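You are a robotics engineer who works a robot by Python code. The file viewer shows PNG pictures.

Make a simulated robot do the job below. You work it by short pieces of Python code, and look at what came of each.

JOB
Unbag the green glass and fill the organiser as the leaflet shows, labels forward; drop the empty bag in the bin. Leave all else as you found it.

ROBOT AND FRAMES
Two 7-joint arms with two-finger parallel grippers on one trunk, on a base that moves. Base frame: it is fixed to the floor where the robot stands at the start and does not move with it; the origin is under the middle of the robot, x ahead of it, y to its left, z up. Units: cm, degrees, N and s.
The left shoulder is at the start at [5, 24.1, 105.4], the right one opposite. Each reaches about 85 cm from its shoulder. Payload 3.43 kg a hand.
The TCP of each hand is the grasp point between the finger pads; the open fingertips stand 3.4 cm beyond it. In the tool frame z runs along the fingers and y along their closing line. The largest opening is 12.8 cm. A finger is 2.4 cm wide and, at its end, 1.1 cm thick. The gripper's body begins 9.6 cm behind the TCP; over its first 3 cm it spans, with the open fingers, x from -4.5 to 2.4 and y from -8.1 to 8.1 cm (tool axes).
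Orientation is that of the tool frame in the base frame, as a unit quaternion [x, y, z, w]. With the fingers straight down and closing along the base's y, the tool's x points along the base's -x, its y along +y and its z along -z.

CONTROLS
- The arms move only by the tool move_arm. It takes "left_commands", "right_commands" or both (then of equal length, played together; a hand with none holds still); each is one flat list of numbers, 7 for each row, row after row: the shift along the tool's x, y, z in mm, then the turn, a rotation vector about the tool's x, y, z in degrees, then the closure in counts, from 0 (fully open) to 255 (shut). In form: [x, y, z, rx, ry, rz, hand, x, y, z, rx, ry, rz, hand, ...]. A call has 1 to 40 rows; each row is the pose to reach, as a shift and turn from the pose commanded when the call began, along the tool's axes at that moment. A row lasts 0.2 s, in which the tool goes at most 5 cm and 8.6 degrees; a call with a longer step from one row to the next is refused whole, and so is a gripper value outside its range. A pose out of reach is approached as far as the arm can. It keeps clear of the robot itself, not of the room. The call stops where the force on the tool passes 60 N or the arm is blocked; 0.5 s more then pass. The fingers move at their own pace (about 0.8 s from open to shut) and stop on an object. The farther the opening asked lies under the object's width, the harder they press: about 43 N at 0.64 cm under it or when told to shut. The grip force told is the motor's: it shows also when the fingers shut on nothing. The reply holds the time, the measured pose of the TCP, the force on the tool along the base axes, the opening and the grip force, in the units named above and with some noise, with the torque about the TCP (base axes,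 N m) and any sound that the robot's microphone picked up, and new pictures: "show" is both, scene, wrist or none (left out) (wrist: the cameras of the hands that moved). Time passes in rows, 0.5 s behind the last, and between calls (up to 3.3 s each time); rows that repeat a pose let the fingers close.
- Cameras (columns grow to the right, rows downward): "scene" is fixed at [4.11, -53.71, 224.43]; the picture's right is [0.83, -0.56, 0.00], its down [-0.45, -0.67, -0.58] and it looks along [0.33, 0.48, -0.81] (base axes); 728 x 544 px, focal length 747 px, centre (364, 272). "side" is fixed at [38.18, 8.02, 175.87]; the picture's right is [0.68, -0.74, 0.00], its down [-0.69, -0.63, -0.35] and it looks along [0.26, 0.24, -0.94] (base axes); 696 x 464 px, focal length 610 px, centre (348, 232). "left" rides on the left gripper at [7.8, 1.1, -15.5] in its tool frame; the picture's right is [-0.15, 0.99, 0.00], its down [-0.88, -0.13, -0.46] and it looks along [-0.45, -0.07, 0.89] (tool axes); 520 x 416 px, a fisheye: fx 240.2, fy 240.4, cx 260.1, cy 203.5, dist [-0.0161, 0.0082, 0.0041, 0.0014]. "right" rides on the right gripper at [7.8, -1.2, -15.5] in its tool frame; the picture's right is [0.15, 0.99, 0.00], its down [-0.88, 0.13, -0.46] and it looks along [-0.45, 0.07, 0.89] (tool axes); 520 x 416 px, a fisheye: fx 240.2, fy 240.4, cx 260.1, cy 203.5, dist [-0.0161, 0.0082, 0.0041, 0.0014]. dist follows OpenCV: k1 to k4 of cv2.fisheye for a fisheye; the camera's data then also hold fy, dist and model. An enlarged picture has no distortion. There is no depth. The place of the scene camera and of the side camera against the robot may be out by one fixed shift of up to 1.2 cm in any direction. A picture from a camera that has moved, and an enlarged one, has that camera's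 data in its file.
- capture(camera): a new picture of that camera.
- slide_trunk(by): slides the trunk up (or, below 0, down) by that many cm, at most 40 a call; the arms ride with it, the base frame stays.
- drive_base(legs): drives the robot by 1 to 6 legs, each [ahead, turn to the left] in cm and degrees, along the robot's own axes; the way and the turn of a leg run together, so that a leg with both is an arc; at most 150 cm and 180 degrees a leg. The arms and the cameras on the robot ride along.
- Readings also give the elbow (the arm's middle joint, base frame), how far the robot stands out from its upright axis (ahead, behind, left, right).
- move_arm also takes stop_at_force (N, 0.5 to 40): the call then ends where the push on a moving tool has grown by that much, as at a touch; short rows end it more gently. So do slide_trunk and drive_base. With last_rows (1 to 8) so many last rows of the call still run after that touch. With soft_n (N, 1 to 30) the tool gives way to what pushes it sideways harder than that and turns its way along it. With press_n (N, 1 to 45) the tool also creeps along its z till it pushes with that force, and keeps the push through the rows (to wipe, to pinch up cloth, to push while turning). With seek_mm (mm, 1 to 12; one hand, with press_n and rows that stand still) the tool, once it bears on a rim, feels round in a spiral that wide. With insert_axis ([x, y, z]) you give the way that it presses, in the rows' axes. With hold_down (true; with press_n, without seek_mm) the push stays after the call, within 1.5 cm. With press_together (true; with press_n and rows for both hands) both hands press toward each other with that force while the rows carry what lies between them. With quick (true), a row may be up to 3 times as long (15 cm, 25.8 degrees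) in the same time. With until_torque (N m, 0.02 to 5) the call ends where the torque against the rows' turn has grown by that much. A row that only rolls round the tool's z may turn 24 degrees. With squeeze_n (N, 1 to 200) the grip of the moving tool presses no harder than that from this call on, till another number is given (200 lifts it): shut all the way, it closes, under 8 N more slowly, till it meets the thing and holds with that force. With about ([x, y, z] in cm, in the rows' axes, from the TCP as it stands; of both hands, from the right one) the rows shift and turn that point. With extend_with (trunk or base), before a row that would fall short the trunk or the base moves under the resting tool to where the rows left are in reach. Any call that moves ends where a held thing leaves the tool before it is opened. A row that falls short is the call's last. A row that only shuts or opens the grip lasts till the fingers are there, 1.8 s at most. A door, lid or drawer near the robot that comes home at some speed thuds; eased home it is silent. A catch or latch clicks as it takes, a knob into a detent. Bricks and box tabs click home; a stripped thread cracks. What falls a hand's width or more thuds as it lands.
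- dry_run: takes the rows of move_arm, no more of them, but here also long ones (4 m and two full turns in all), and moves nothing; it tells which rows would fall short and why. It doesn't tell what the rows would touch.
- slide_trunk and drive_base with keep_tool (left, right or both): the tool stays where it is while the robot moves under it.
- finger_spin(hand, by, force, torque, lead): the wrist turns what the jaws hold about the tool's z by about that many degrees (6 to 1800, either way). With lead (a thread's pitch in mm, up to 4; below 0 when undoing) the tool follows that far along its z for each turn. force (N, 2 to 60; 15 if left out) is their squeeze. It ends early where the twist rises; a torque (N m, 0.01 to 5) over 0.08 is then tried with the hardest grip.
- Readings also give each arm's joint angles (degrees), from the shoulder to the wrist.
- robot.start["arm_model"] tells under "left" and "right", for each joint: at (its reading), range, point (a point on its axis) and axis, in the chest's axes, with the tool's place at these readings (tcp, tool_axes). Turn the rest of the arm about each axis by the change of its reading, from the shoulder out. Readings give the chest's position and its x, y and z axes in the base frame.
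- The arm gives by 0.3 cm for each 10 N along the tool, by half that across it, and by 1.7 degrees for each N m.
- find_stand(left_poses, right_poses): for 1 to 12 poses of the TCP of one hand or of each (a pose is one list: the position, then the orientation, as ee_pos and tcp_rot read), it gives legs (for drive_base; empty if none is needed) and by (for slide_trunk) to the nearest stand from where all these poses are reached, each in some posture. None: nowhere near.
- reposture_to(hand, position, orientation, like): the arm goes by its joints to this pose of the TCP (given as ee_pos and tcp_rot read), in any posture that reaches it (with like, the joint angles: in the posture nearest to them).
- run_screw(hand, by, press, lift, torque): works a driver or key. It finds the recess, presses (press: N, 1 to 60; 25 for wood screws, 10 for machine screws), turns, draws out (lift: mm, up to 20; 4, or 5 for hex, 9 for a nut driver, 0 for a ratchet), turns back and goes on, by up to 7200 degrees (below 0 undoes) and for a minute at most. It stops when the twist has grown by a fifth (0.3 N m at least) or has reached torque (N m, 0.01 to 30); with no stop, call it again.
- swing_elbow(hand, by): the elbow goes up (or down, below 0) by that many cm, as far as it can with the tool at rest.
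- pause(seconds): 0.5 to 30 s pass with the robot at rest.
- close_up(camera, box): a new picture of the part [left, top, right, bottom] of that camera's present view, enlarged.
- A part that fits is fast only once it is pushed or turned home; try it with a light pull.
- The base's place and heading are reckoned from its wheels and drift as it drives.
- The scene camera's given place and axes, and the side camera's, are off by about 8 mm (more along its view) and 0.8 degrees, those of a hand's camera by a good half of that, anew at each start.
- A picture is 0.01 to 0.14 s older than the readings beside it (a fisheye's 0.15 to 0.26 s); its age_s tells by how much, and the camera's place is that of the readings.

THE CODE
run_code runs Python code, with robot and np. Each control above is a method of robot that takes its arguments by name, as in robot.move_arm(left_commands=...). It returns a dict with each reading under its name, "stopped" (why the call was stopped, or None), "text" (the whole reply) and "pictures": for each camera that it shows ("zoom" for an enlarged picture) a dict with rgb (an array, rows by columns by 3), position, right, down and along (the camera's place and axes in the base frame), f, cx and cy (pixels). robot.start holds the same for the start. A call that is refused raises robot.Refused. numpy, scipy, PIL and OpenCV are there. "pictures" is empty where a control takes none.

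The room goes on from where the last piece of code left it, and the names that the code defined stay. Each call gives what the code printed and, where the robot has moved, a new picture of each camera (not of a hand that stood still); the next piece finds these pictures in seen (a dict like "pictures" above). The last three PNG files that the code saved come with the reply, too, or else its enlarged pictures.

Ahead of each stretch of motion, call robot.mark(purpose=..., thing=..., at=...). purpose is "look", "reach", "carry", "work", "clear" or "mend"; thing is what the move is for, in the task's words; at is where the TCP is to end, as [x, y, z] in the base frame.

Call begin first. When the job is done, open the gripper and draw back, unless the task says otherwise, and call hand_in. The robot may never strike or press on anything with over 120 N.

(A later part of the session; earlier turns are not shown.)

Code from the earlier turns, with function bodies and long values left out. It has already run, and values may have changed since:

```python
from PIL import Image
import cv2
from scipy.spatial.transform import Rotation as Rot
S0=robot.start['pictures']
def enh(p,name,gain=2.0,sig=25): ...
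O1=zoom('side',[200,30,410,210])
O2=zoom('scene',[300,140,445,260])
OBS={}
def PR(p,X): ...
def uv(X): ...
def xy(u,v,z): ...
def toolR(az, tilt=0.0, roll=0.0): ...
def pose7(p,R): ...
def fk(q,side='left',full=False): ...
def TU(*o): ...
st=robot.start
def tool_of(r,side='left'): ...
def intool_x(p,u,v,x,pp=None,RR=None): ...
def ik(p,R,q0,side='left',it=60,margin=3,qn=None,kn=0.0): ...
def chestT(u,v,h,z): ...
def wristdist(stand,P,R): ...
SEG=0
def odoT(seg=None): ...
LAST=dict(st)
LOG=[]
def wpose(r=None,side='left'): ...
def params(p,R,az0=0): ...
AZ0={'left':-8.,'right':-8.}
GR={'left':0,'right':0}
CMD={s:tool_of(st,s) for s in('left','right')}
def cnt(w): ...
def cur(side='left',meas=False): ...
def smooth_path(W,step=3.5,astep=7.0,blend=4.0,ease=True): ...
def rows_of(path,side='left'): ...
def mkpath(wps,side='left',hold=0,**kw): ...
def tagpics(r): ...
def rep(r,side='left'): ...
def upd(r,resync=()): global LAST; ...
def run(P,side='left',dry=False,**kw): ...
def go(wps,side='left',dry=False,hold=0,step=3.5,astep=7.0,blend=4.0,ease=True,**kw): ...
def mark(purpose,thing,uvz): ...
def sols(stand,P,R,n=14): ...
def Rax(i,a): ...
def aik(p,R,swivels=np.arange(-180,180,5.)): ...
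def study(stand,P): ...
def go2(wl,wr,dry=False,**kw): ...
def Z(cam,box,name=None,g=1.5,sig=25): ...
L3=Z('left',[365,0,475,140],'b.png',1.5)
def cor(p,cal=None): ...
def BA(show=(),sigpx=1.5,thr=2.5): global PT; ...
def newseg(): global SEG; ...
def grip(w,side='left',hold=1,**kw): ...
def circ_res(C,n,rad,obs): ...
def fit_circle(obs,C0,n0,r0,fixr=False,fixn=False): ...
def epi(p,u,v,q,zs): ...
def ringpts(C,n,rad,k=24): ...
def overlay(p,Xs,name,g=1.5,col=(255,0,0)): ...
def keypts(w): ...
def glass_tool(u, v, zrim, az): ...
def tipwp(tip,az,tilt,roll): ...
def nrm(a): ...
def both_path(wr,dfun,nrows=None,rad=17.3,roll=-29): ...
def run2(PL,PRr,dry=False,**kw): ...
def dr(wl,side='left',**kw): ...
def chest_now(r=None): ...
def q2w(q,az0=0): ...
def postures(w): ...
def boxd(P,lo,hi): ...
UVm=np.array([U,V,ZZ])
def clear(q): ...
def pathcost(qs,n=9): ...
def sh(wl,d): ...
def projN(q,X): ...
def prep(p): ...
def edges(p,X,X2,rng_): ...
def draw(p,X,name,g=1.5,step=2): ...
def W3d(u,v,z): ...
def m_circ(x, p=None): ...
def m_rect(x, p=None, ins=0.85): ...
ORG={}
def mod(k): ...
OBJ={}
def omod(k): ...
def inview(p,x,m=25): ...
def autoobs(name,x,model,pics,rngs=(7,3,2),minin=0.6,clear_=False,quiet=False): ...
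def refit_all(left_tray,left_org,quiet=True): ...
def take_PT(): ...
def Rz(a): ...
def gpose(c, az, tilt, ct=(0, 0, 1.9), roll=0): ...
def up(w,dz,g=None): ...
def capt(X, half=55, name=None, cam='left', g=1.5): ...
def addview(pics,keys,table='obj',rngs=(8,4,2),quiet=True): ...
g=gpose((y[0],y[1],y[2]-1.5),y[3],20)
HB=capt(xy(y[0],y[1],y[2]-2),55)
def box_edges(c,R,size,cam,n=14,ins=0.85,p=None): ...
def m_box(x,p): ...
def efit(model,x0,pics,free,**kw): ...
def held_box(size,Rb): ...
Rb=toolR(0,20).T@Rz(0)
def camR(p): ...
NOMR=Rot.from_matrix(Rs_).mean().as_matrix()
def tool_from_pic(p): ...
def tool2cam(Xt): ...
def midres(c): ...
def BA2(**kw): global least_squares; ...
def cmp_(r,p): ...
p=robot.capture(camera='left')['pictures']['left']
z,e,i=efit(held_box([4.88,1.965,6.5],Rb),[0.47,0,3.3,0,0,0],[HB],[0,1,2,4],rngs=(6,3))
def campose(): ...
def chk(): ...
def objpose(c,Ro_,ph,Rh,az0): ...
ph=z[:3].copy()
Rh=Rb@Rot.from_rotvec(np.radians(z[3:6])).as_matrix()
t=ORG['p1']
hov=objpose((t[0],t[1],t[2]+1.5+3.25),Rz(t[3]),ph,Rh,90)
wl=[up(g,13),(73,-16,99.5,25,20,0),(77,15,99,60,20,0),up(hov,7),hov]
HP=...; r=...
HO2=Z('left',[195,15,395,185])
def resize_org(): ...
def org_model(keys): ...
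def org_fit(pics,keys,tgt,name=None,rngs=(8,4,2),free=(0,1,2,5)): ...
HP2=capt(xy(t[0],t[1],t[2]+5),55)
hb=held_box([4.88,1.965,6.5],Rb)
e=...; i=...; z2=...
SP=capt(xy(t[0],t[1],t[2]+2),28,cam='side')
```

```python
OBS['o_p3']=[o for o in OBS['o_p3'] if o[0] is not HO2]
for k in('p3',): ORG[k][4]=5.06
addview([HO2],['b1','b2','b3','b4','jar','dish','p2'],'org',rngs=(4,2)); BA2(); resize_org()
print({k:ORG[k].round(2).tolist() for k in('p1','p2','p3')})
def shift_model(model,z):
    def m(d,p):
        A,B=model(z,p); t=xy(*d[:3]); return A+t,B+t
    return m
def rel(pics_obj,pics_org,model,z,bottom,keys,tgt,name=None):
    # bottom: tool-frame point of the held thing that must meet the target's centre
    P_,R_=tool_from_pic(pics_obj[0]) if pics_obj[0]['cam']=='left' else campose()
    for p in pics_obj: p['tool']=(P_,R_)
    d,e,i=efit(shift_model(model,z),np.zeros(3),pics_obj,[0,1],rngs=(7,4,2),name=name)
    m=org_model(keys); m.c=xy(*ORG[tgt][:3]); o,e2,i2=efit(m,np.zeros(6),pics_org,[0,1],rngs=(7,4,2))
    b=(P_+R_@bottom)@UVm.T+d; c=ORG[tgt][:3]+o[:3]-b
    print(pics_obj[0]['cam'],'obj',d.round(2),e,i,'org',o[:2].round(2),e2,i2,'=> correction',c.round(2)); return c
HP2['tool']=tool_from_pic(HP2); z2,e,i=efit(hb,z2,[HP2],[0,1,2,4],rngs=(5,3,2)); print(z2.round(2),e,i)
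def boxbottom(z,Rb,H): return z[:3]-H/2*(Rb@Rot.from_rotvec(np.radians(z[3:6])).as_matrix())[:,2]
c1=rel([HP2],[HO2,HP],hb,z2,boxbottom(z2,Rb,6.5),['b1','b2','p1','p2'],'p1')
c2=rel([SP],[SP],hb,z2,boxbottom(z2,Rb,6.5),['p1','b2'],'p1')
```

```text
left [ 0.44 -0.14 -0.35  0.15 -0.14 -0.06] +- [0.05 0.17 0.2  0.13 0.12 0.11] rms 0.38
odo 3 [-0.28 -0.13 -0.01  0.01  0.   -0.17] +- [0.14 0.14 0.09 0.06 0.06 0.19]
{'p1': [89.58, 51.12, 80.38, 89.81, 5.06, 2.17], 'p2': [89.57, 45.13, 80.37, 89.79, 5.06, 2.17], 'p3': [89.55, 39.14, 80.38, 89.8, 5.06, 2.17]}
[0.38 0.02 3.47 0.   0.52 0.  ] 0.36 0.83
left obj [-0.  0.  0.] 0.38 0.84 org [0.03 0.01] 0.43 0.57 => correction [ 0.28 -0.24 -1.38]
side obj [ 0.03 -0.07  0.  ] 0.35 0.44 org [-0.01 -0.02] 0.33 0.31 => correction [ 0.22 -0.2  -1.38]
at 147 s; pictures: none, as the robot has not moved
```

```python
def insert(c,depth=2.2,F=5,dang=(0,0,0),stepz=0.45):
    # c: correction (du,dv,dz to the rim); goes on by depth below the rim, ends at a touch
    w0=cur(); z0=campose()[0][2]; g_=GR['left']; P=[]
    first=min(0.6,max(0,-c[2]-0.5))
    for f in (0.6,1.0): P.append(list(w0+[f*c[0],f*c[1],-first*f,*(f*np.array(dang))])+[g_])
    n=int(np.ceil((-c[2]+depth-first)/stepz))
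    for dz in np.linspace(-first,c[2]-depth,n+1)[1:]: P.append(list(w0+[c[0],c[1],dz,*dang])+[g_])
    r=run(np.array(P),stop_at_force=F)
    P_,R_=campose(); Ro,to=odoT()
    if r['stopped']: CMD['left']=(Ro.T@(P_-to),Ro.T@R_)
    d=z0+c[2]-P_[2]; print('below the rim by %.2f'%d); return d
c=(c1+c2)/2; d=insert(c)
a=capt(xy(t[0],t[1],t[2]+1),28,'a.png',cam='side')
```

```text
resync; dev 2.02 cm 0.1 deg
t 148.9 stop stopped in row 6 (left hand): the force on the tool changed by as much as was asked; the commanded pose now lies on the row's line, as far along as the tool got pose [ 8.964e+01  5.023e+01  8.696e+01  9.000e+01  1.994e+01 -2.000e-02] F [-0.1, -0.1, 0.9] M [-0.04, -0.03, 0.02] w 1.88 gf 22.0
   q [88.8, 89.0, -116.7, 45.4, 89.3, -68.6, 88.0] elbow [ 61.99  35.84 118.38] chest [23.01, -0.1, 119.36]
    ["left joints allow a turn about the tool's z of: [260.0, -80.0]", 'stops so far: 1', "stopped in row 6 (left hand): the force on the tool changed by as much as was asked; the commanded pose now lies on the row's line, as far along as the tool got"]
below the rim by 0.13
at 149 s; pictures: scene, left, side, a.png
```

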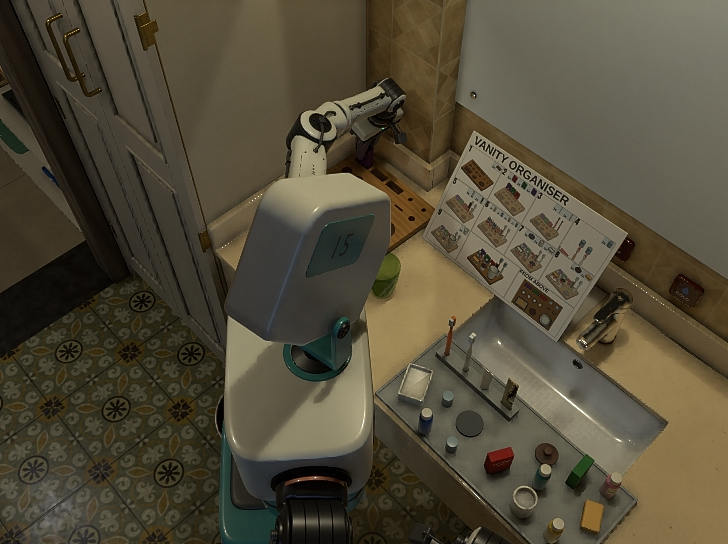

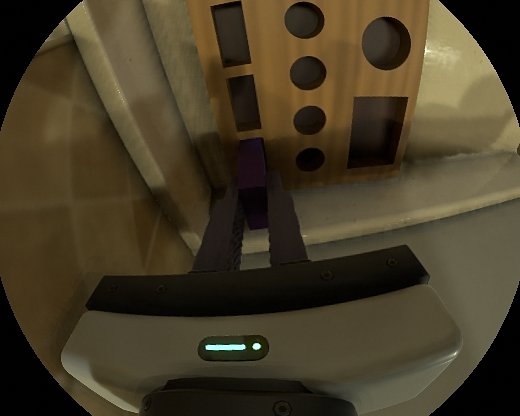

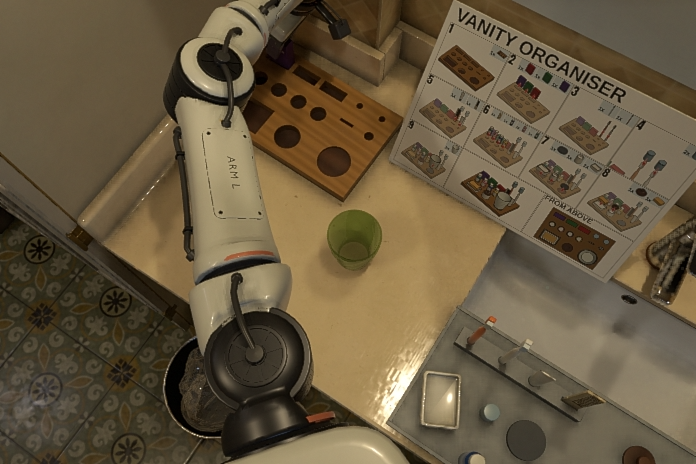

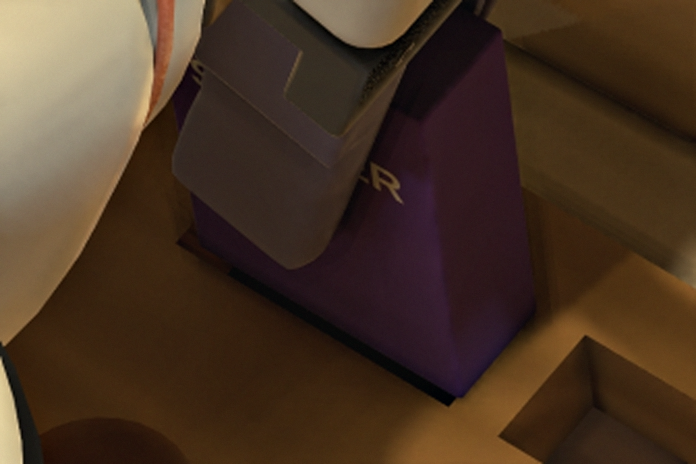

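```python
print(params(*HP2['tool'],90).round(2)); chk()
HP3=capt(xy(t[0],t[1],t[2]+3.5),55); HO3=Z('left',[195,15,395,185]); SP=capt(xy(t[0],t[1],t[2]+1),28,cam='side')
HP3['tool']=tool_from_pic(HP3); z3,e,i=efit(hb,z2,[HP3],[0,1,2,4],rngs=(5,3,2)); print(z3.round(2),e,i)
c1=rel([HP3],[HO3],hb,z3,boxbottom(z3,Rb,6.5),['b1','b2','p2'],'p1')
SP['tool']=HP3['tool']; draw(SP,np.vstack([hb(z3,SP)[0],m_rect(ORG['p1'])[0]]),'b.png',step=1)
a=capt(xy(t[0],t[1]-2.5,t[2]),22,'a.png',g=2.5)
```

```text
[ 8.935e+01  5.058e+01  8.840e+01  8.991e+01  1.995e+01 -6.000e-02]
cam-derived [ 8.949e+01  5.034e+01  8.689e+01  9.003e+01  1.991e+01 -3.000e-02] minus cmd [-0.  0.  0.  0.  0.  0.]
[0.38 0.02 3.47 0.   0.51 0.  ] 0.36 0.82
left obj [0. 0. 0.] 0.36 0.82 org [-0.21  0.12] 0.28 1.0 => correction [-0.1   0.11  0.13]
at 149 s; pictures: b.png, a.png
```

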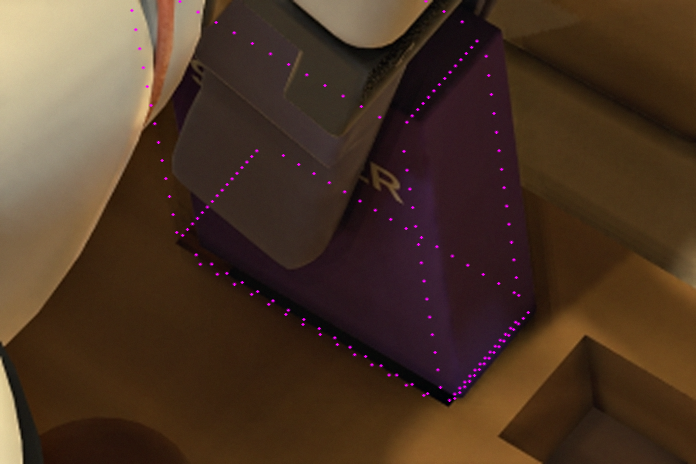

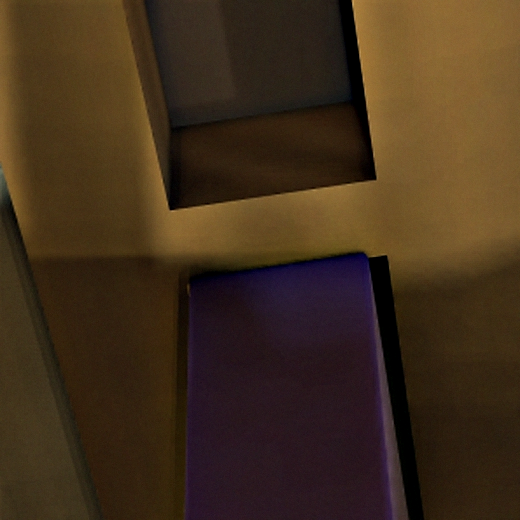

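```python
def press_in(F=8,seek=3,nrows=3,dw=(0,0,0,0,0,0)):
    w0=cur(); z0=campose()[0][2]; ax=(CMD['left'][1].T@np.array([0,0,-1.])).round(4).tolist()
    kw=dict(press_n=F,insert_axis=ax)
    if seek: kw['seek_mm']=seek
    r=run(np.array([list(w0+np.array(dw))+[GR['left']]]*nrows),**kw)
    P_,R_=campose(); Ro,to=odoT(); pm,Rm=tool_of(r); CMD['left']=((Ro.T@(P_-to)+pm)/2,Rot.from_matrix([Ro.T@R_,Rm]).mean().as_matrix())
    print('sank %.2f'%(z0-P_[2])); return r
r=press_in(F=5,seek=0,nrows=8,dw=(-0.12,0.13,0,0,0,0))
a=capt(xy(t[0],t[1]-2.5,t[2]),30,'a.png',g=2.5)
```

```text
resync; dev 0.31 cm 0.4 deg
t 150.6 stop None pose [89.62 50.3  86.9  89.93 19.59  0.11] F [1.7, 0.4, 5.3] M [-0.08, -0.09, 0.04] w 1.88 gf 21.9
   q [88.7, 89.2, -116.7, 45.4, 89.5, -68.3, 87.8] elbow [ 62.05  36.12 118.39] chest [22.98, -0.13, 119.37]
    ["left joints allow a turn about the tool's z of: [260.0, -80.0]", 'stops so far: 1']
sank -0.13
at 151 s; pictures: scene, side, a.png
```

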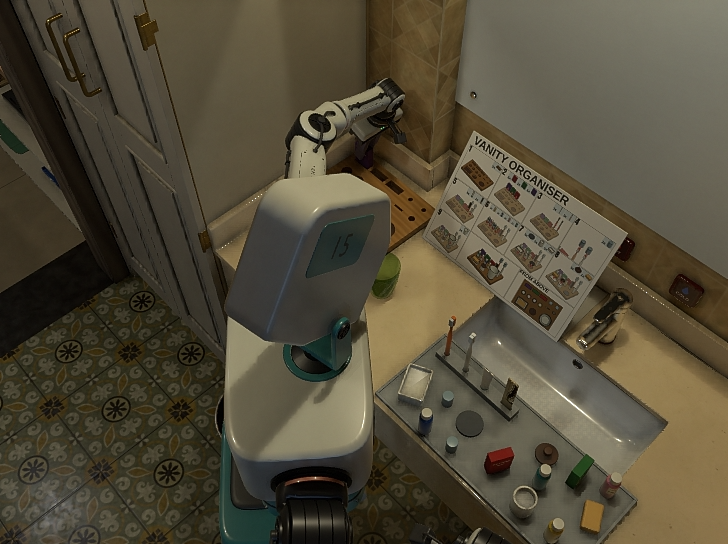

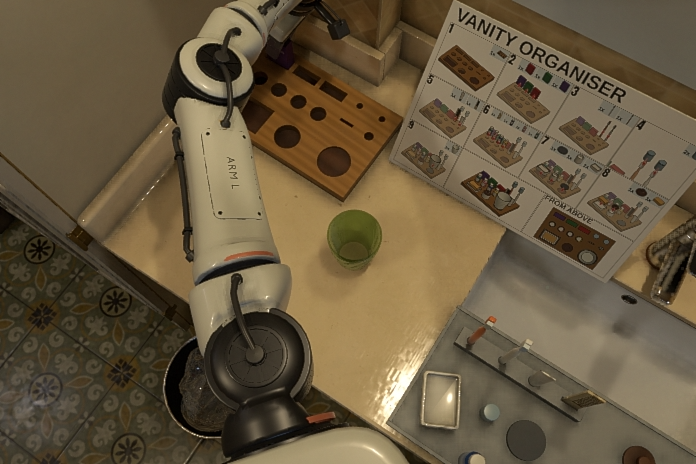

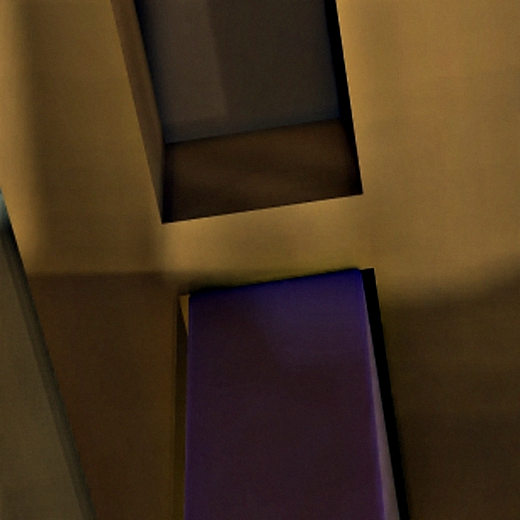

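```python
r=press_in(F=8,seek=3,nrows=3,dw=(0,0.1,0,0,0,0))
a=capt(xy(t[0],t[1]-2.5,t[2]),30,'a.png',g=2.5)
```

```text
resync; dev 1.74 cm 1.4 deg
t 155.9 stop stopped in row 3 (left hand): it sank and bears again, or is held from two sides; the commanded pose is now the measured one pose [89.67 50.5  85.23 89.14 20.32 -1.14] F [-0.8, -0.2, 2.5] M [-0.12, -0.01, 0.03] w 1.88 gf 21.9
   q [83.4, 85.8, -118.7, 41.2, 95.6, -65.2, 85.8] elbow [ 63.14  34.86 118.45] chest [22.99, -0.12, 119.35]
    ["left joints allow a turn about the tool's z of: [250.0, -80.0]", 'the left tool went since the first touch: [0.05, 0.21, -1.77]', 'stops so far: 1', 'stopped in row 3 (left hand): it sank and bears again, or is held from two sides; the commanded pose is now the measured one']
sank 1.80
at 156 s; pictures: scene, left, side, a.png
```

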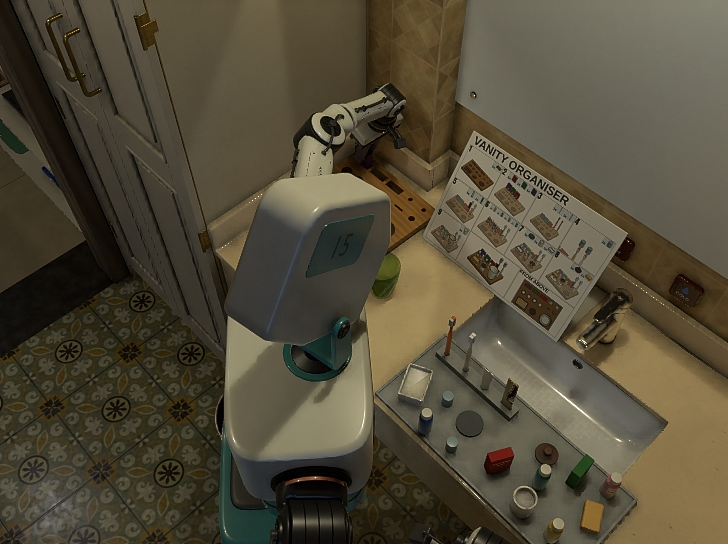

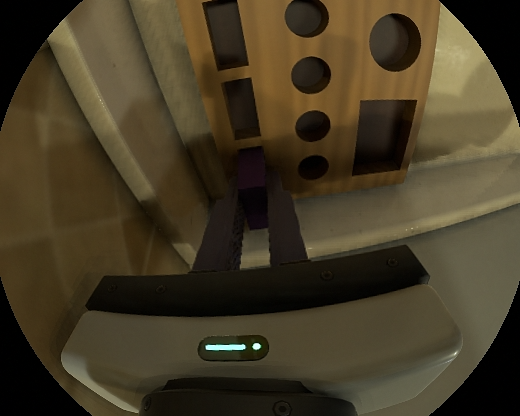

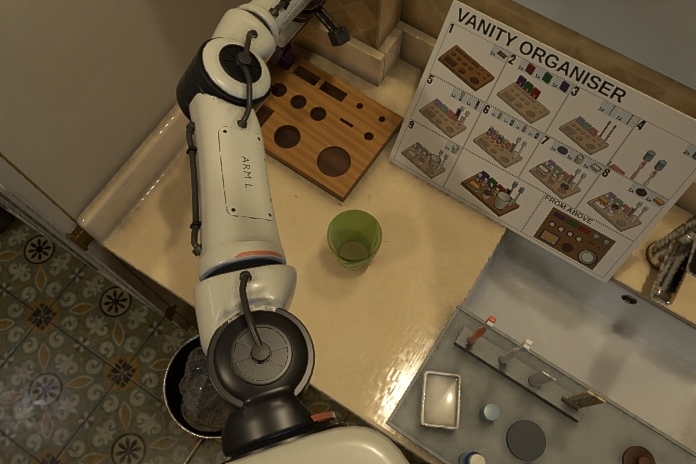

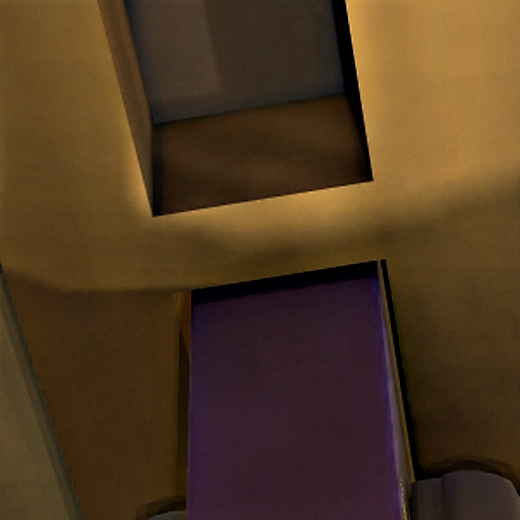

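```python
cs=BA.__code__.co_consts; BA.__code__=BA.__code__.replace(co_consts=tuple(0.08 if c_==0.04 and isinstance(c_,float) else 0.1 if c_==0.05 and isinstance(c_,float) else c_ for c_ in cs))
OBJ.pop('purple'); BA2(); resize_org()
def boxgrasp(x,tilt=20): return gpose((x[0],x[1],x[2]-1.5),x[3],tilt)
x=OBJ['green']; g=boxgrasp(x); w0=list(cur())
wl=[up(w0,8.5),(78,15,98,60,20,0),(73,-18,99,20,20,0),up(g,11,3.6),up(g,5.5)]
ok=dr(wl+[g],step=4.5)
if ok:
    mark('clear','purple box',up(w0,8)); r=grip(3.4)
    mark('reach','green box',g); r=go(wl,step=4.2)
    H1=capt(xy(x[0],x[1],x[2]-1),55); y,e,i=efit(m_box,list(x)+[6.5],[H1],[0,1,3],rngs=(14,6,2.5),name='a.png'); print(y.round(2),(y[:4]-x[:4]).round(2),e,i)
    LB1=Z('left',[120,10,420,200],'b.png')
```

```text
left [ 0.43 -0.13 -0.36  0.12 -0.1  -0.08] +- [0.05 0.18 0.21 0.15 0.14 0.14] rms 0.37
odo 3 [-0.26 -0.09 -0.01  0.    0.   -0.17] +- [0.16 0.18 0.09 0.06 0.06 0.21]
28 every row is in reach
t 156.7 stop None pose [89.6  50.66 85.08 89.16 20.24 -1.06] F [0.6, 0.3, -0.1] M [-0.02, -0.01, -0.01] w 3.37 gf 0.1
   q [83.3, 85.9, -118.7, 41.4, 95.6, -65.1, 86.0] elbow [ 63.25  34.71 118.19] chest [23.01, -0.09, 119.36]
    ["left joints allow a turn about the tool's z of: [250.0, -80.0]", 'stops so far: 1']
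t 163.6 stop None pose [ 63.41 -40.91  90.54   3.4   20.3   -0.36] F [-0.1, 0.7, -0.9] M [-0.01, 0.01, 0.02] w 3.56 gf 0.1
   q [87.6, -11.8, -100.9, 53.2, 74.9, -86.5, 108.1] elbow [ 60.01 -12.23 117.48] chest [23.0, -0.28, 119.17]
    ["left joints allow a turn about the tool's z of: [280.0, -60.0]", 'stops so far: 1']
[ 64.   -41.06  85.26   3.22   4.87   1.97   6.5 ] [-0.04  0.01  0.   -0.43] 0.49 0.79
at 164 s; pictures: scene, left, side, a.png, b.png
```

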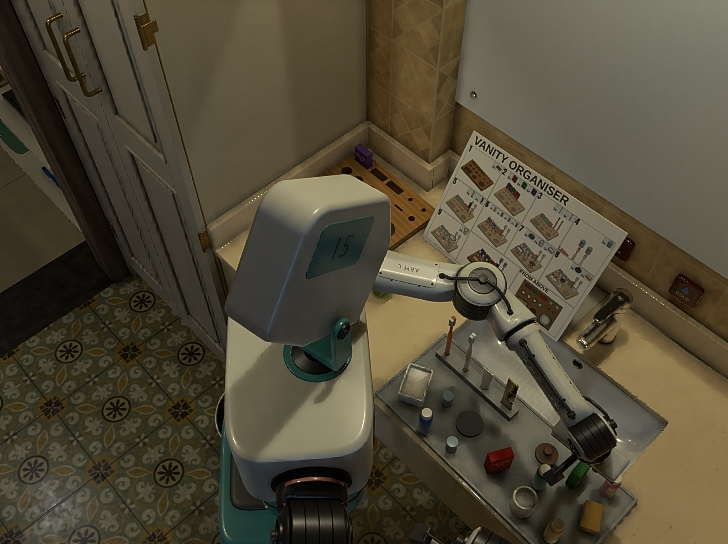

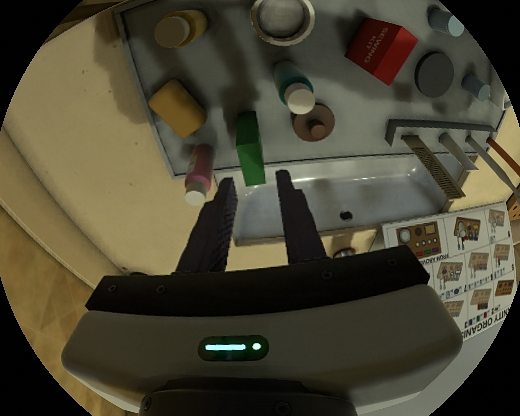

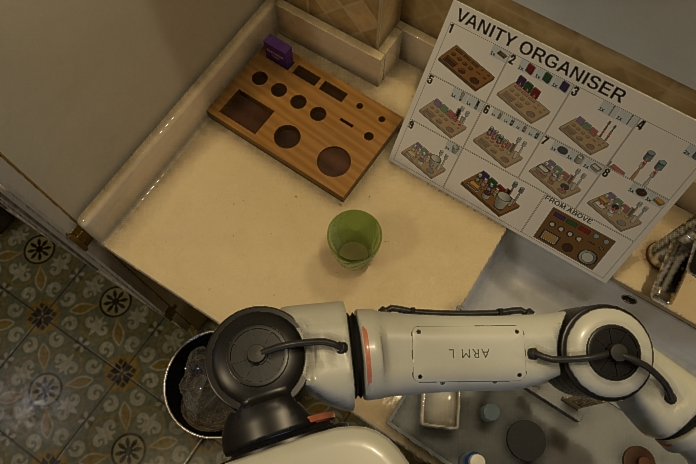

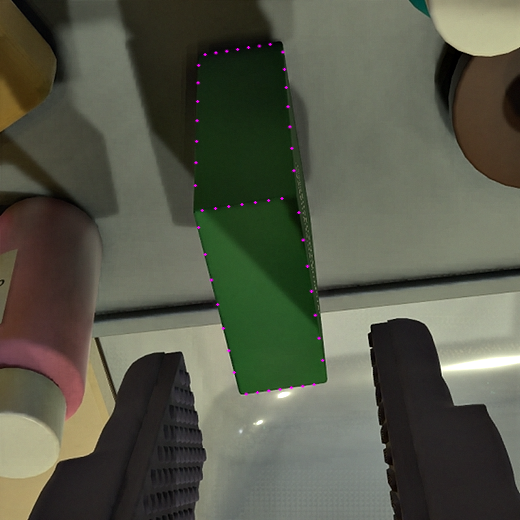

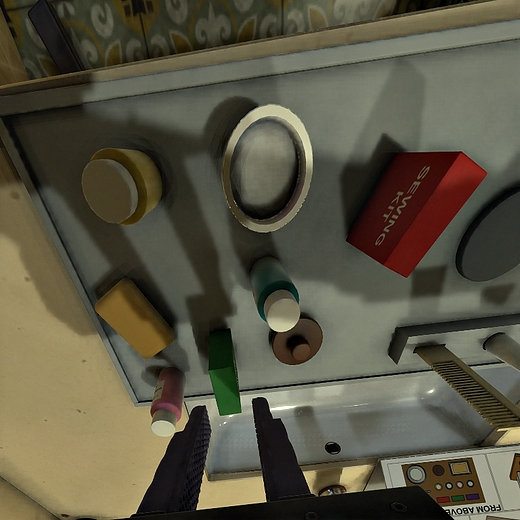

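```python
def box_pick_carry(name,y,pocket,keys):
    global hb,zh
    g=boxgrasp(y); r=go([g+[cnt(3.5)]],step=2.2); r=grip(0,squeeze_n=25)
    HB=capt(xy(y[0],y[1],y[2]-2),55); HB['tool']=tool_from_pic(HB)
    zh,e,i=efit(hb,[0.45,0,3.45,0,0,0],[HB],[0,1,2,4],rngs=(10,5,2.5)); print('in hand',zh.round(2),e,i)
    zz=zh.copy(); zz[1]=0; zz[4]=0
    t=ORG[pocket]; hov=objpose((t[0],t[1],t[2]+0.7+3.25),Rz(t[3]),zz[:3],Rb,90)
    wl=[up(g,12.5),(73,-17,99,25,20,0),(77,15,99,60,20,0),up(hov,8.5),hov]
    if not dr(wl,blend=3): return
    mark('carry',name,up(hov,-2.5)); r=go(wl,blend=3)
    HP=capt(xy(t[0],t[1],t[2]+4),55); HO=Z('left',[195,15,395,185]); SP=capt(xy(t[0],t[1],t[2]+1.5),28,cam='side')
    HP['tool']=tool_from_pic(HP); zh,e,i=efit(hb,zh,[HP],[0,1,2,4],rngs=(6,3,2)); print('in hand',zh.round(2),e,i)
    c1=rel([HP],[HO],hb,zh,boxbottom(zh,Rb,6.5),keys,pocket)
    draw(HP,np.vstack([hb(zh,HP)[0],m_rect(ORG[pocket])[0]]),'a.png'); enh(SP,'b.png',1.5)
    return c1,HO
c1,HOg=box_pick_carry('green box',y,'p2',['b2','b3','b4','p3'])
```

```text
t 164.9 stop None pose [ 63.37 -41.01  85.03   3.16  20.31  -0.4 ] F [-0.4, 0.6, -1.0] M [-0.01, 0.0, -0.01] w 3.56 gf 0.1
   q [81.4, -14.0, -103.1, 48.0, 71.3, -82.1, 107.6] elbow [ 58.93 -12.71 114.07] chest [23.01, -0.28, 119.17]
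    ["left joints allow a turn about the tool's z of: [280.0, -70.0]", 'stops so far: 1']
t 166.7 stop None pose [ 6.336e+01 -4.100e+01  8.511e+01  3.470e+00  1.990e+01  8.000e-02] F [0.6, 0.6, 1.5] M [-0.02, 0.02, 0.01] w 1.85 gf 23.2
   q [81.4, -13.3, -102.9, 49.2, 71.1, -81.9, 108.2] elbow [ 59.17 -12.34 114.25] chest [22.99, -0.26, 119.17]
    ["left joints allow a turn about the tool's z of: [280.0, -70.0]", 'stops so far: 1']
in hand [0.4  0.01 3.14 0.   0.1  0.  ] 0.41 0.74
34 every row is in reach
t 174.0 stop None pose [ 8.961e+01  4.460e+01  8.718e+01  8.992e+01  2.027e+01 -1.000e-02] F [0.8, 0.0, 0.3] M [0.01, 0.0, 0.02] w 1.85 gf 22.7
   q [82.3, 91.4, -104.1, 59.9, 80.5, -73.9, 100.4] elbow [ 61.23  36.76 118.81] chest [23.01, -0.28, 119.16]
    ["left joints allow a turn about the tool's z of: [270.0, -70.0]", 'stops so far: 1']
in hand [0.41 0.01 3.14 0.   0.34 0.  ] 0.42 0.78
left obj [-0.  0.  0.] 0.41 0.77 org [-0.05  0.08] 0.53 0.75 => correction [-0.05  0.02 -0.51]
at 174 s; pictures: scene, left, side, a.png, b.png
```

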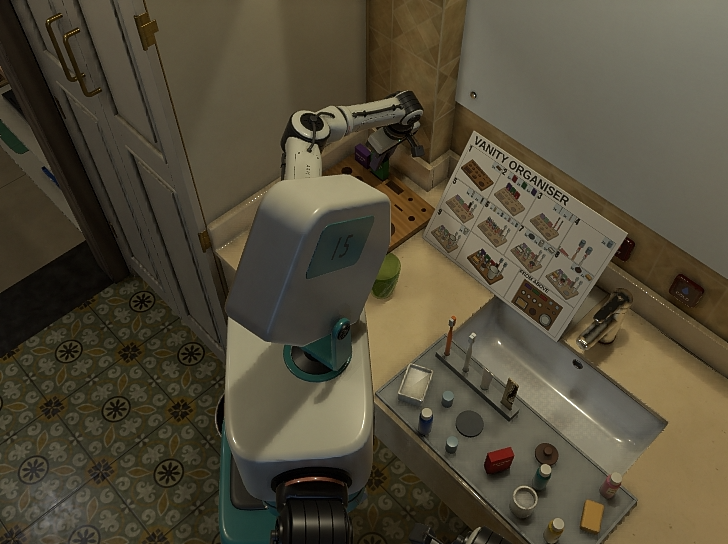

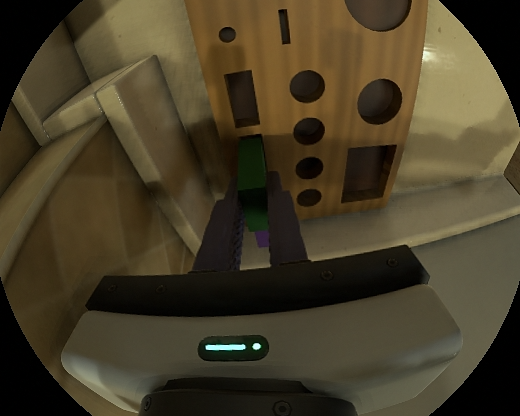

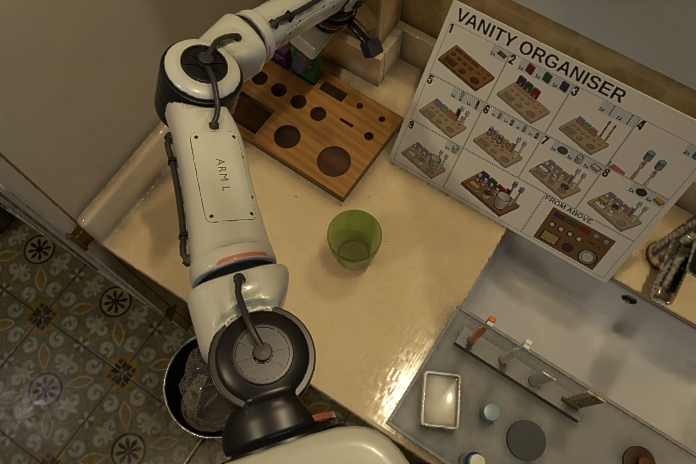

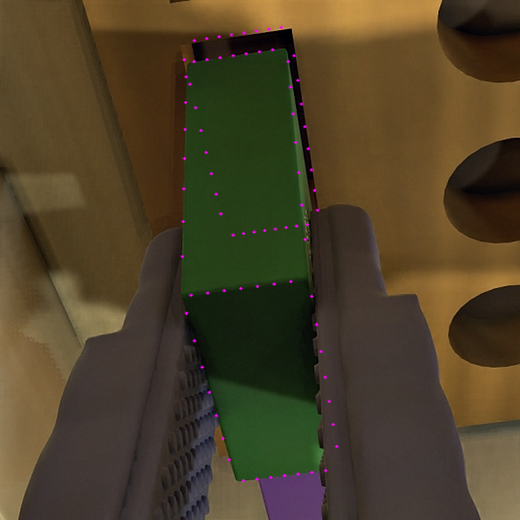

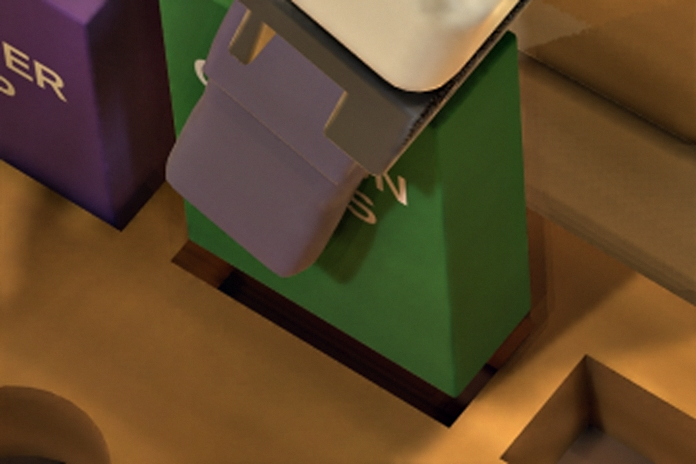

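```python
def rel(pics_obj,pics_org,model,z,bottom,keys,tgt,name=None,ofree=(0,1,2,3,4,5)):
    P_,R_=tool_from_pic(pics_obj[0]) if pics_obj[0]['cam']=='left' else campose()
    for p in pics_obj: p['tool']=(P_,R_)
    d,e,i=efit(shift_model(model,z),np.zeros(3),pics_obj,[0,1],rngs=(7,4,2),name=name)
    m=org_model(keys); m.c=xy(*ORG[tgt][:3]); o,e2,i2=efit(m,np.zeros(6),pics_org,list(ofree),rngs=(9,5,2,1.5),prior=[[0.1,0.1,0.5,3,3,3][k] for k in ofree])
    b=(P_+R_@bottom)@UVm.T+d; c=ORG[tgt][:3]+o[:3]-b
    print(pics_obj[0]['cam'],'obj',d.round(2),e,i,'org',o.round(2),e2,i2,'=> correction',c.round(2)); return c
t=ORG['p2']; HP=capt(xy(t[0],t[1],t[2]+4),55)
c=rel([HP],[HOg],hb,zh,boxbottom(zh,Rb,6.5),['b2','b3','b4','p3','dish','jar','comb','t1'],'p2')
def seat(c,need=1.4,depth=2.2,F=5,seek=3,Fs=8,**kw):
    d=insert(c,depth=depth,F=F,**kw)
    if d<need:
        z0=campose()[0][2]; r=press_in(F=Fs,seek=seek); d+=z0-campose()[0][2]
    print('depth %.2f'%d); return d
d=seat(c)
a=capt(xy(t[0],t[1],t[2]+1.5),28,'a.png',cam='side')
```

```text
left obj [0. 0. 0.] 0.41 0.79 org [-0.02 -0.06  0.24  0.08 -0.14 -0.15] 0.35 0.91 => correction [-0.03 -0.11 -0.27]
resync; dev 1.68 cm 0.2 deg
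t 175.5 stop stopped in row 5 (left hand): the force on the tool changed by as much as was asked; the commanded pose now lies on the row's line, as far along as the tool got pose [8.940e+01 4.449e+01 8.663e+01 8.985e+01 2.017e+01 5.000e-02] F [0.4, -1.0, -0.2] M [-0.02, 0.01, 0.02] w 1.85 gf 22.8
   q [81.6, 91.3, -104.5, 59.9, 81.0, -73.0, 100.7] elbow [ 60.91  36.5  118.52] chest [23.0, -0.28, 119.15]
    ["left joints allow a turn about the tool's z of: [270.0, -70.0]", 'stops so far: 1', "stopped in row 5 (left hand): the force on the tool changed by as much as was asked; the commanded pose now lies on the row's line, as far along as the tool got"]
below the rim by 0.22
resync; dev 1.85 cm 1.4 deg
t 180.9 stop stopped in row 3 (left hand): it sank and bears again, or is held from two sides; the commanded pose is now the measured one pose [89.66 44.72 84.93 88.74 19.82 -1.07] F [-0.3, -2.0, 2.3] M [0.01, 0.04, 0.01] w 1.85 gf 22.4
   q [78.4, 88.5, -105.9, 55.8, 84.9, -70.0, 98.6] elbow [ 62.3   35.71 118.07] chest [22.97, -0.31, 119.15]
    ["left joints allow a turn about the tool's z of: [270.0, -70.0]", 'the left tool went since the first touch: [0.16, 0.15, -1.79]', 'stops so far: 1', 'stopped in row 3 (left hand): it sank and bears again, or is held from two sides; the commanded pose is now the measured one']
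sank 1.77
depth 1.99
at 181 s; pictures: scene, left, side, a.png
```

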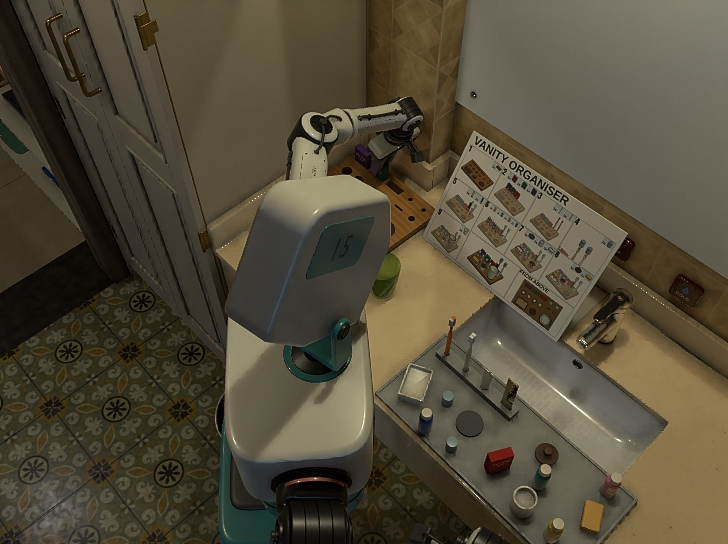

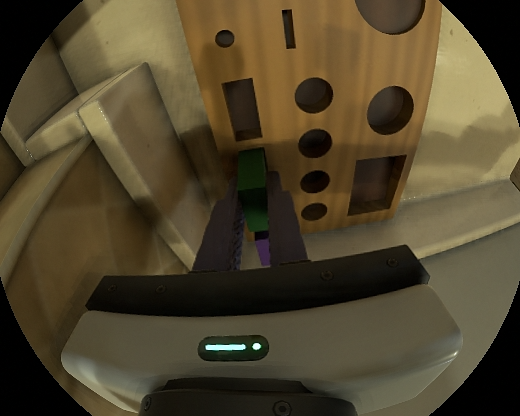

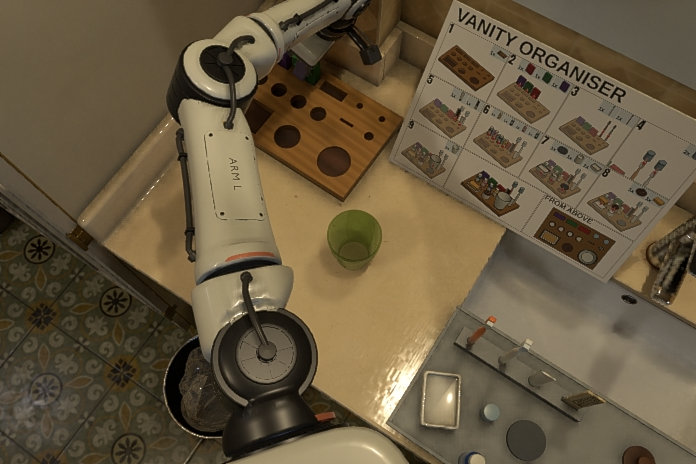

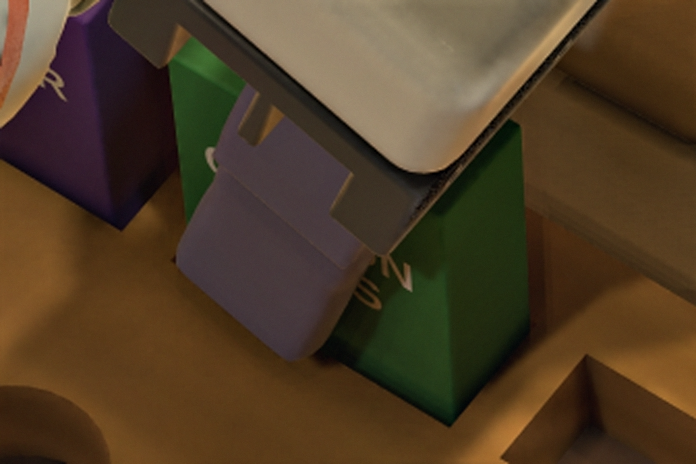

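```python
OBJ.pop('green')
x=OBJ['red']; g=boxgrasp(x); w0=list(cur())
wl=[up(w0,8.5),(78,15,98,55,20,0),(71,-16,99,5,20,0),up(g,11,3.6),up(g,5.5)]
if dr(wl+[g],step=4.5):
    mark('clear','green box',up(w0,8)); r=grip(3.4)
    mark('reach','red box',g); r=go(wl,step=4.2)
    H1=capt(xy(x[0],x[1],x[2]-1),55); y,e,i=efit(m_box,list(x)+[6.5],[H1],[0,1,3],rngs=(14,6,2.5)); print(y.round(2),(y[:4]-x[:4]).round(2),e,i)
    LB2=Z('left',[110,50,260,200]); LB3=Z('left',[290,40,480,230])
    if i>0.6 and np.abs(y[:2]-x[:2]).max()<0.4:
        c1,HOr=box_pick_carry('red box',y,'p3',['b3','b4','comb','t1'])
```

```text
26 every row is in reach
t 181.4 stop None pose [89.8  44.89 84.9  88.91 19.98 -1.03] F [0.7, 0.8, 0.5] M [0.01, -0.03, -0.01] w 3.38 gf 0.1
   q [78.3, 88.6, -105.9, 55.9, 84.9, -69.9, 98.7] elbow [ 62.3   35.71 118.07] chest [23.02, -0.26, 119.15]
    ["left joints allow a turn about the tool's z of: [270.0, -70.0]", 'stops so far: 1']
t 187.7 stop None pose [ 5.336e+01 -2.886e+01  9.077e+01 -2.608e+01  2.027e+01 -3.000e-02] F [-0.2, 0.1, -0.4] M [0.03, -0.01, 0.0] w 3.58 gf 0.0
   q [84.3, 8.6, -96.3, 108.8, 63.8, -93.0, 112.7] elbow [ 67.66  -3.81 116.11] chest [22.98, -0.21, 118.98]
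    ["left joints allow a turn about the tool's z of: [290.0, -70.0]", 'stops so far: 1']
[ 53.92 -29.01  85.26 -26.41   4.88   1.97   6.5 ] [ 0.02 -0.09  0.   -0.24] 0.43 0.81
t 189.1 stop None pose [ 53.38 -28.81  85.24 -26.59  20.15  -0.21] F [0.2, -0.2, 0.4] M [0.01, 0.01, -0.02] w 3.58 gf 0.0
   q [79.0, 8.0, -101.9, 105.7, 57.0, -88.1, 113.1] elbow [ 66.87  -4.02 113.15] chest [23.05, -0.17, 119.3]
    ["left joints allow a turn about the tool's z of: [300.0, -90.0]", 'stops so far: 1']
t 190.5 stop None pose [ 53.28 -28.73  85.37 -26.59  20.15  -0.21] F [-0.1, 0.0, 0.0] M [0.03, 0.04, -0.05] w 1.87 gf 22.8
   q [79.0, 8.0, -101.9, 105.8, 57.0, -88.1, 113.1] elbow [ 66.87  -4.02 113.15] chest [23.05, -0.17, 119.3]
    ["left joints allow a turn about the tool's z of: [300.0, -90.0]", 'stops so far: 1']
in hand [ 0.57  0.03  3.16  0.   -0.24  0.  ] 0.43 0.8
33 every row is in reach
t 197.6 stop None pose [89.59 38.75 87.18 89.86 20.24  0.14] F [0.1, 0.2, 0.2] M [0.05, 0.01, 0.0] w 1.87 gf 22.7
   q [75.0, 90.5, -94.3, 69.4, 77.3, -78.2, 110.3] elbow [ 61.73  36.29 118.6 ] chest [23.14, -0.24, 118.92]
    ["left joints allow a turn about the tool's z of: [280.0, -60.0]", 'stops so far: 1']
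in hand [ 0.58  0.02  3.16  0.   -0.11  0.  ] 0.43 0.83
left obj [ 0. -0.  0.] 0.42 0.81 org [-0.11 -0.02  0.13 -0.   -0.45 -0.25] 0.32 1.0 => correction [-0.07 -0.03 -0.32]
at 198 s; pictures: scene, left, side, a.png, b.png
```

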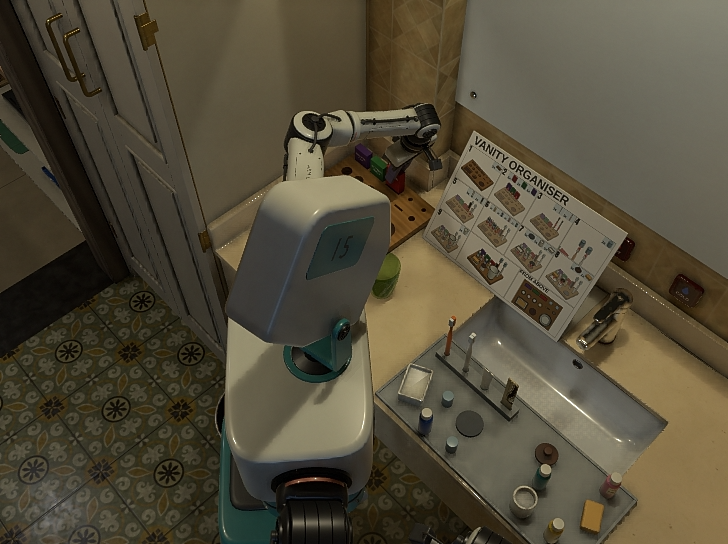

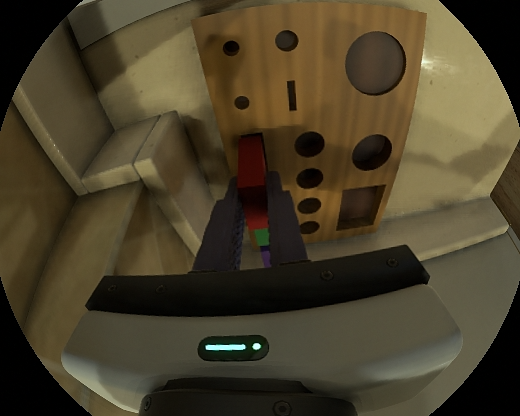

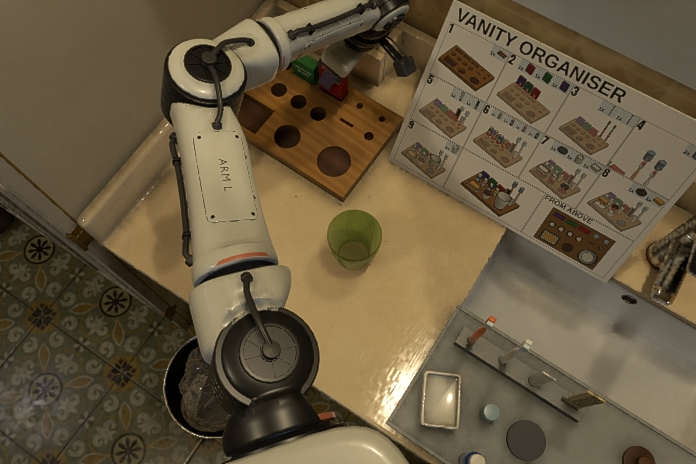

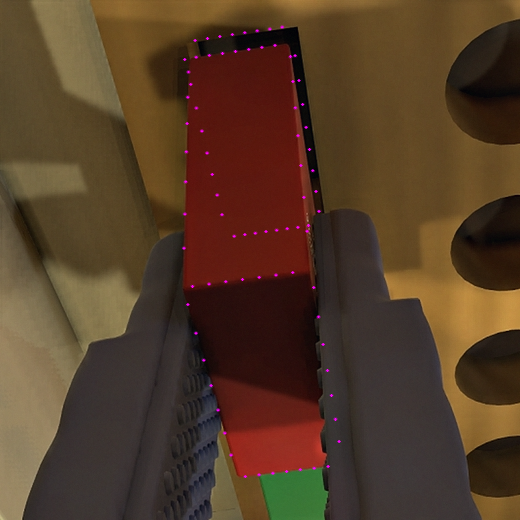

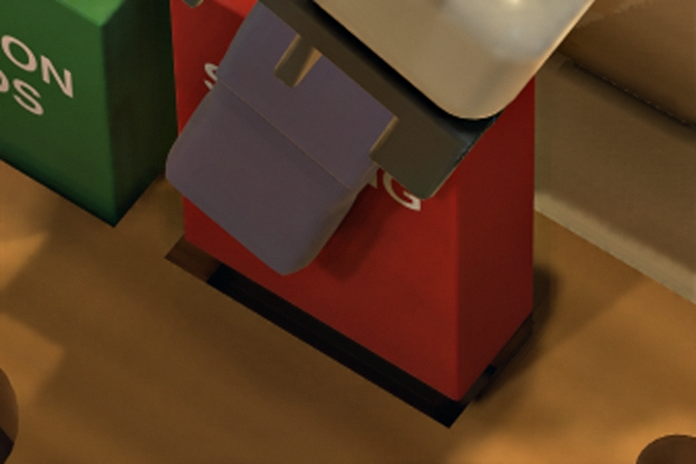

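```python
t=ORG['p3']; d=seat(np.array([-0.08,0.13,-0.45]))
a=capt(xy(t[0],t[1],t[2]+1.5),28,'a.png',cam='side')
```

```text
resync; dev 0.18 cm 0.2 deg
t 199.9 stop stopped in row 8 (left hand): the force on the tool changed by as much as was asked; the commanded pose now lies on the row's line, as far along as the tool got pose [8.960e+01 3.868e+01 8.498e+01 8.985e+01 2.017e+01 5.000e-02] F [-0.4, -0.3, 0.5] M [0.03, -0.01, 0.0] w 1.87 gf 22.6
   q [72.3, 89.0, -95.9, 67.6, 78.9, -74.3, 110.9] elbow [ 62.12  35.7  117.97] chest [23.13, -0.25, 118.91]
    ["left joints allow a turn about the tool's z of: [280.0, -60.0]", 'stops so far: 1', "stopped in row 8 (left hand): the force on the tool changed by as much as was asked; the commanded pose now lies on the row's line, as far along as the tool got"]
below the rim by 1.90
depth 1.90
at 200 s; pictures: scene, left, side, a.png
```

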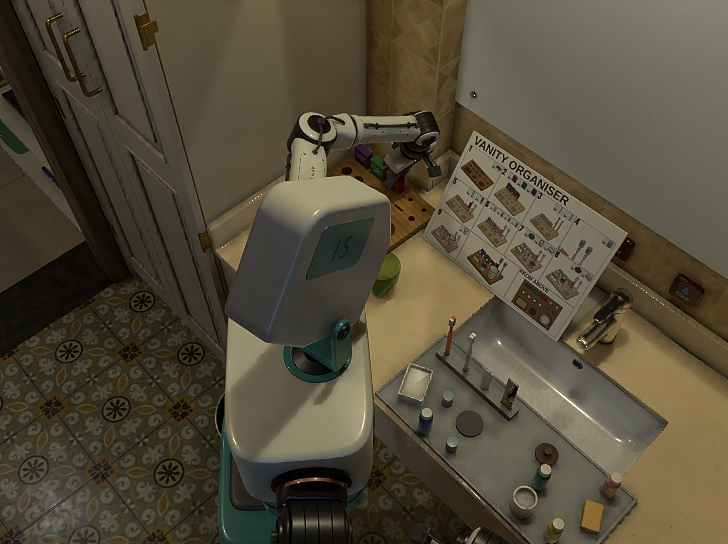

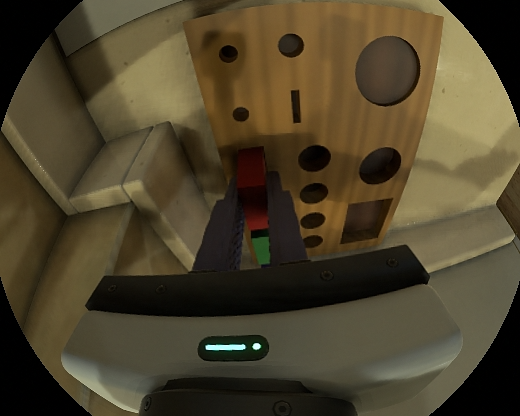

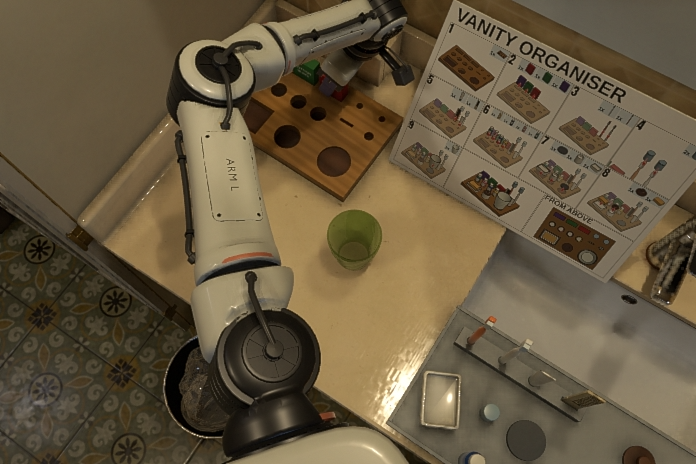

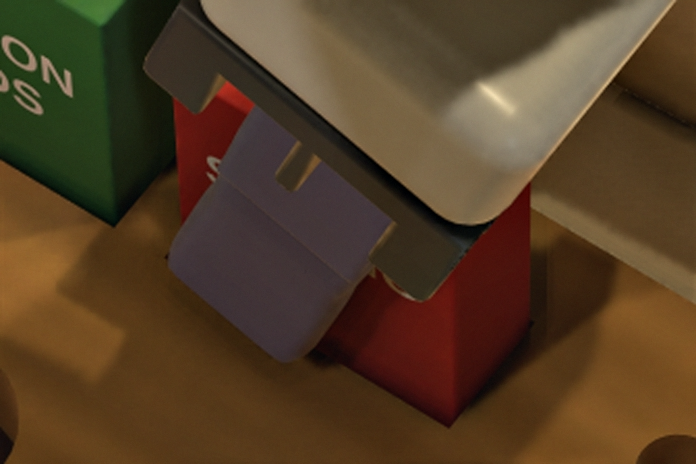

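```python
OBJ.pop('red')
a=Z('side',[585,100,675,195],g=1.5); b=Z('side',[440,85,495,135]); c=Z('side',[455,305,615,425]); d=Z('scene',[425,305,535,425])
def mosaic(ps,name,g=1.6):
    ims=[]
    for p in ps:
        im=p['rgb'].astype(np.float32); bl=cv2.GaussianBlur(im,(0,0),25); ims.append(cv2.resize(np.clip((im-bl)*g+bl*1.3+10,0,255).astype(np.uint8),(int(im.shape[1]*464/im.shape[0]),464)))
    Image.fromarray(np.hstack(ims)).save(name)
mosaic([a,b],'a.png'); RK1=c; RK2=d; enh(c,'b.png',1.5); enh(d,'c.png',1.5)
```

```text
at 200 s; pictures: a.png, b.png, c.png
```

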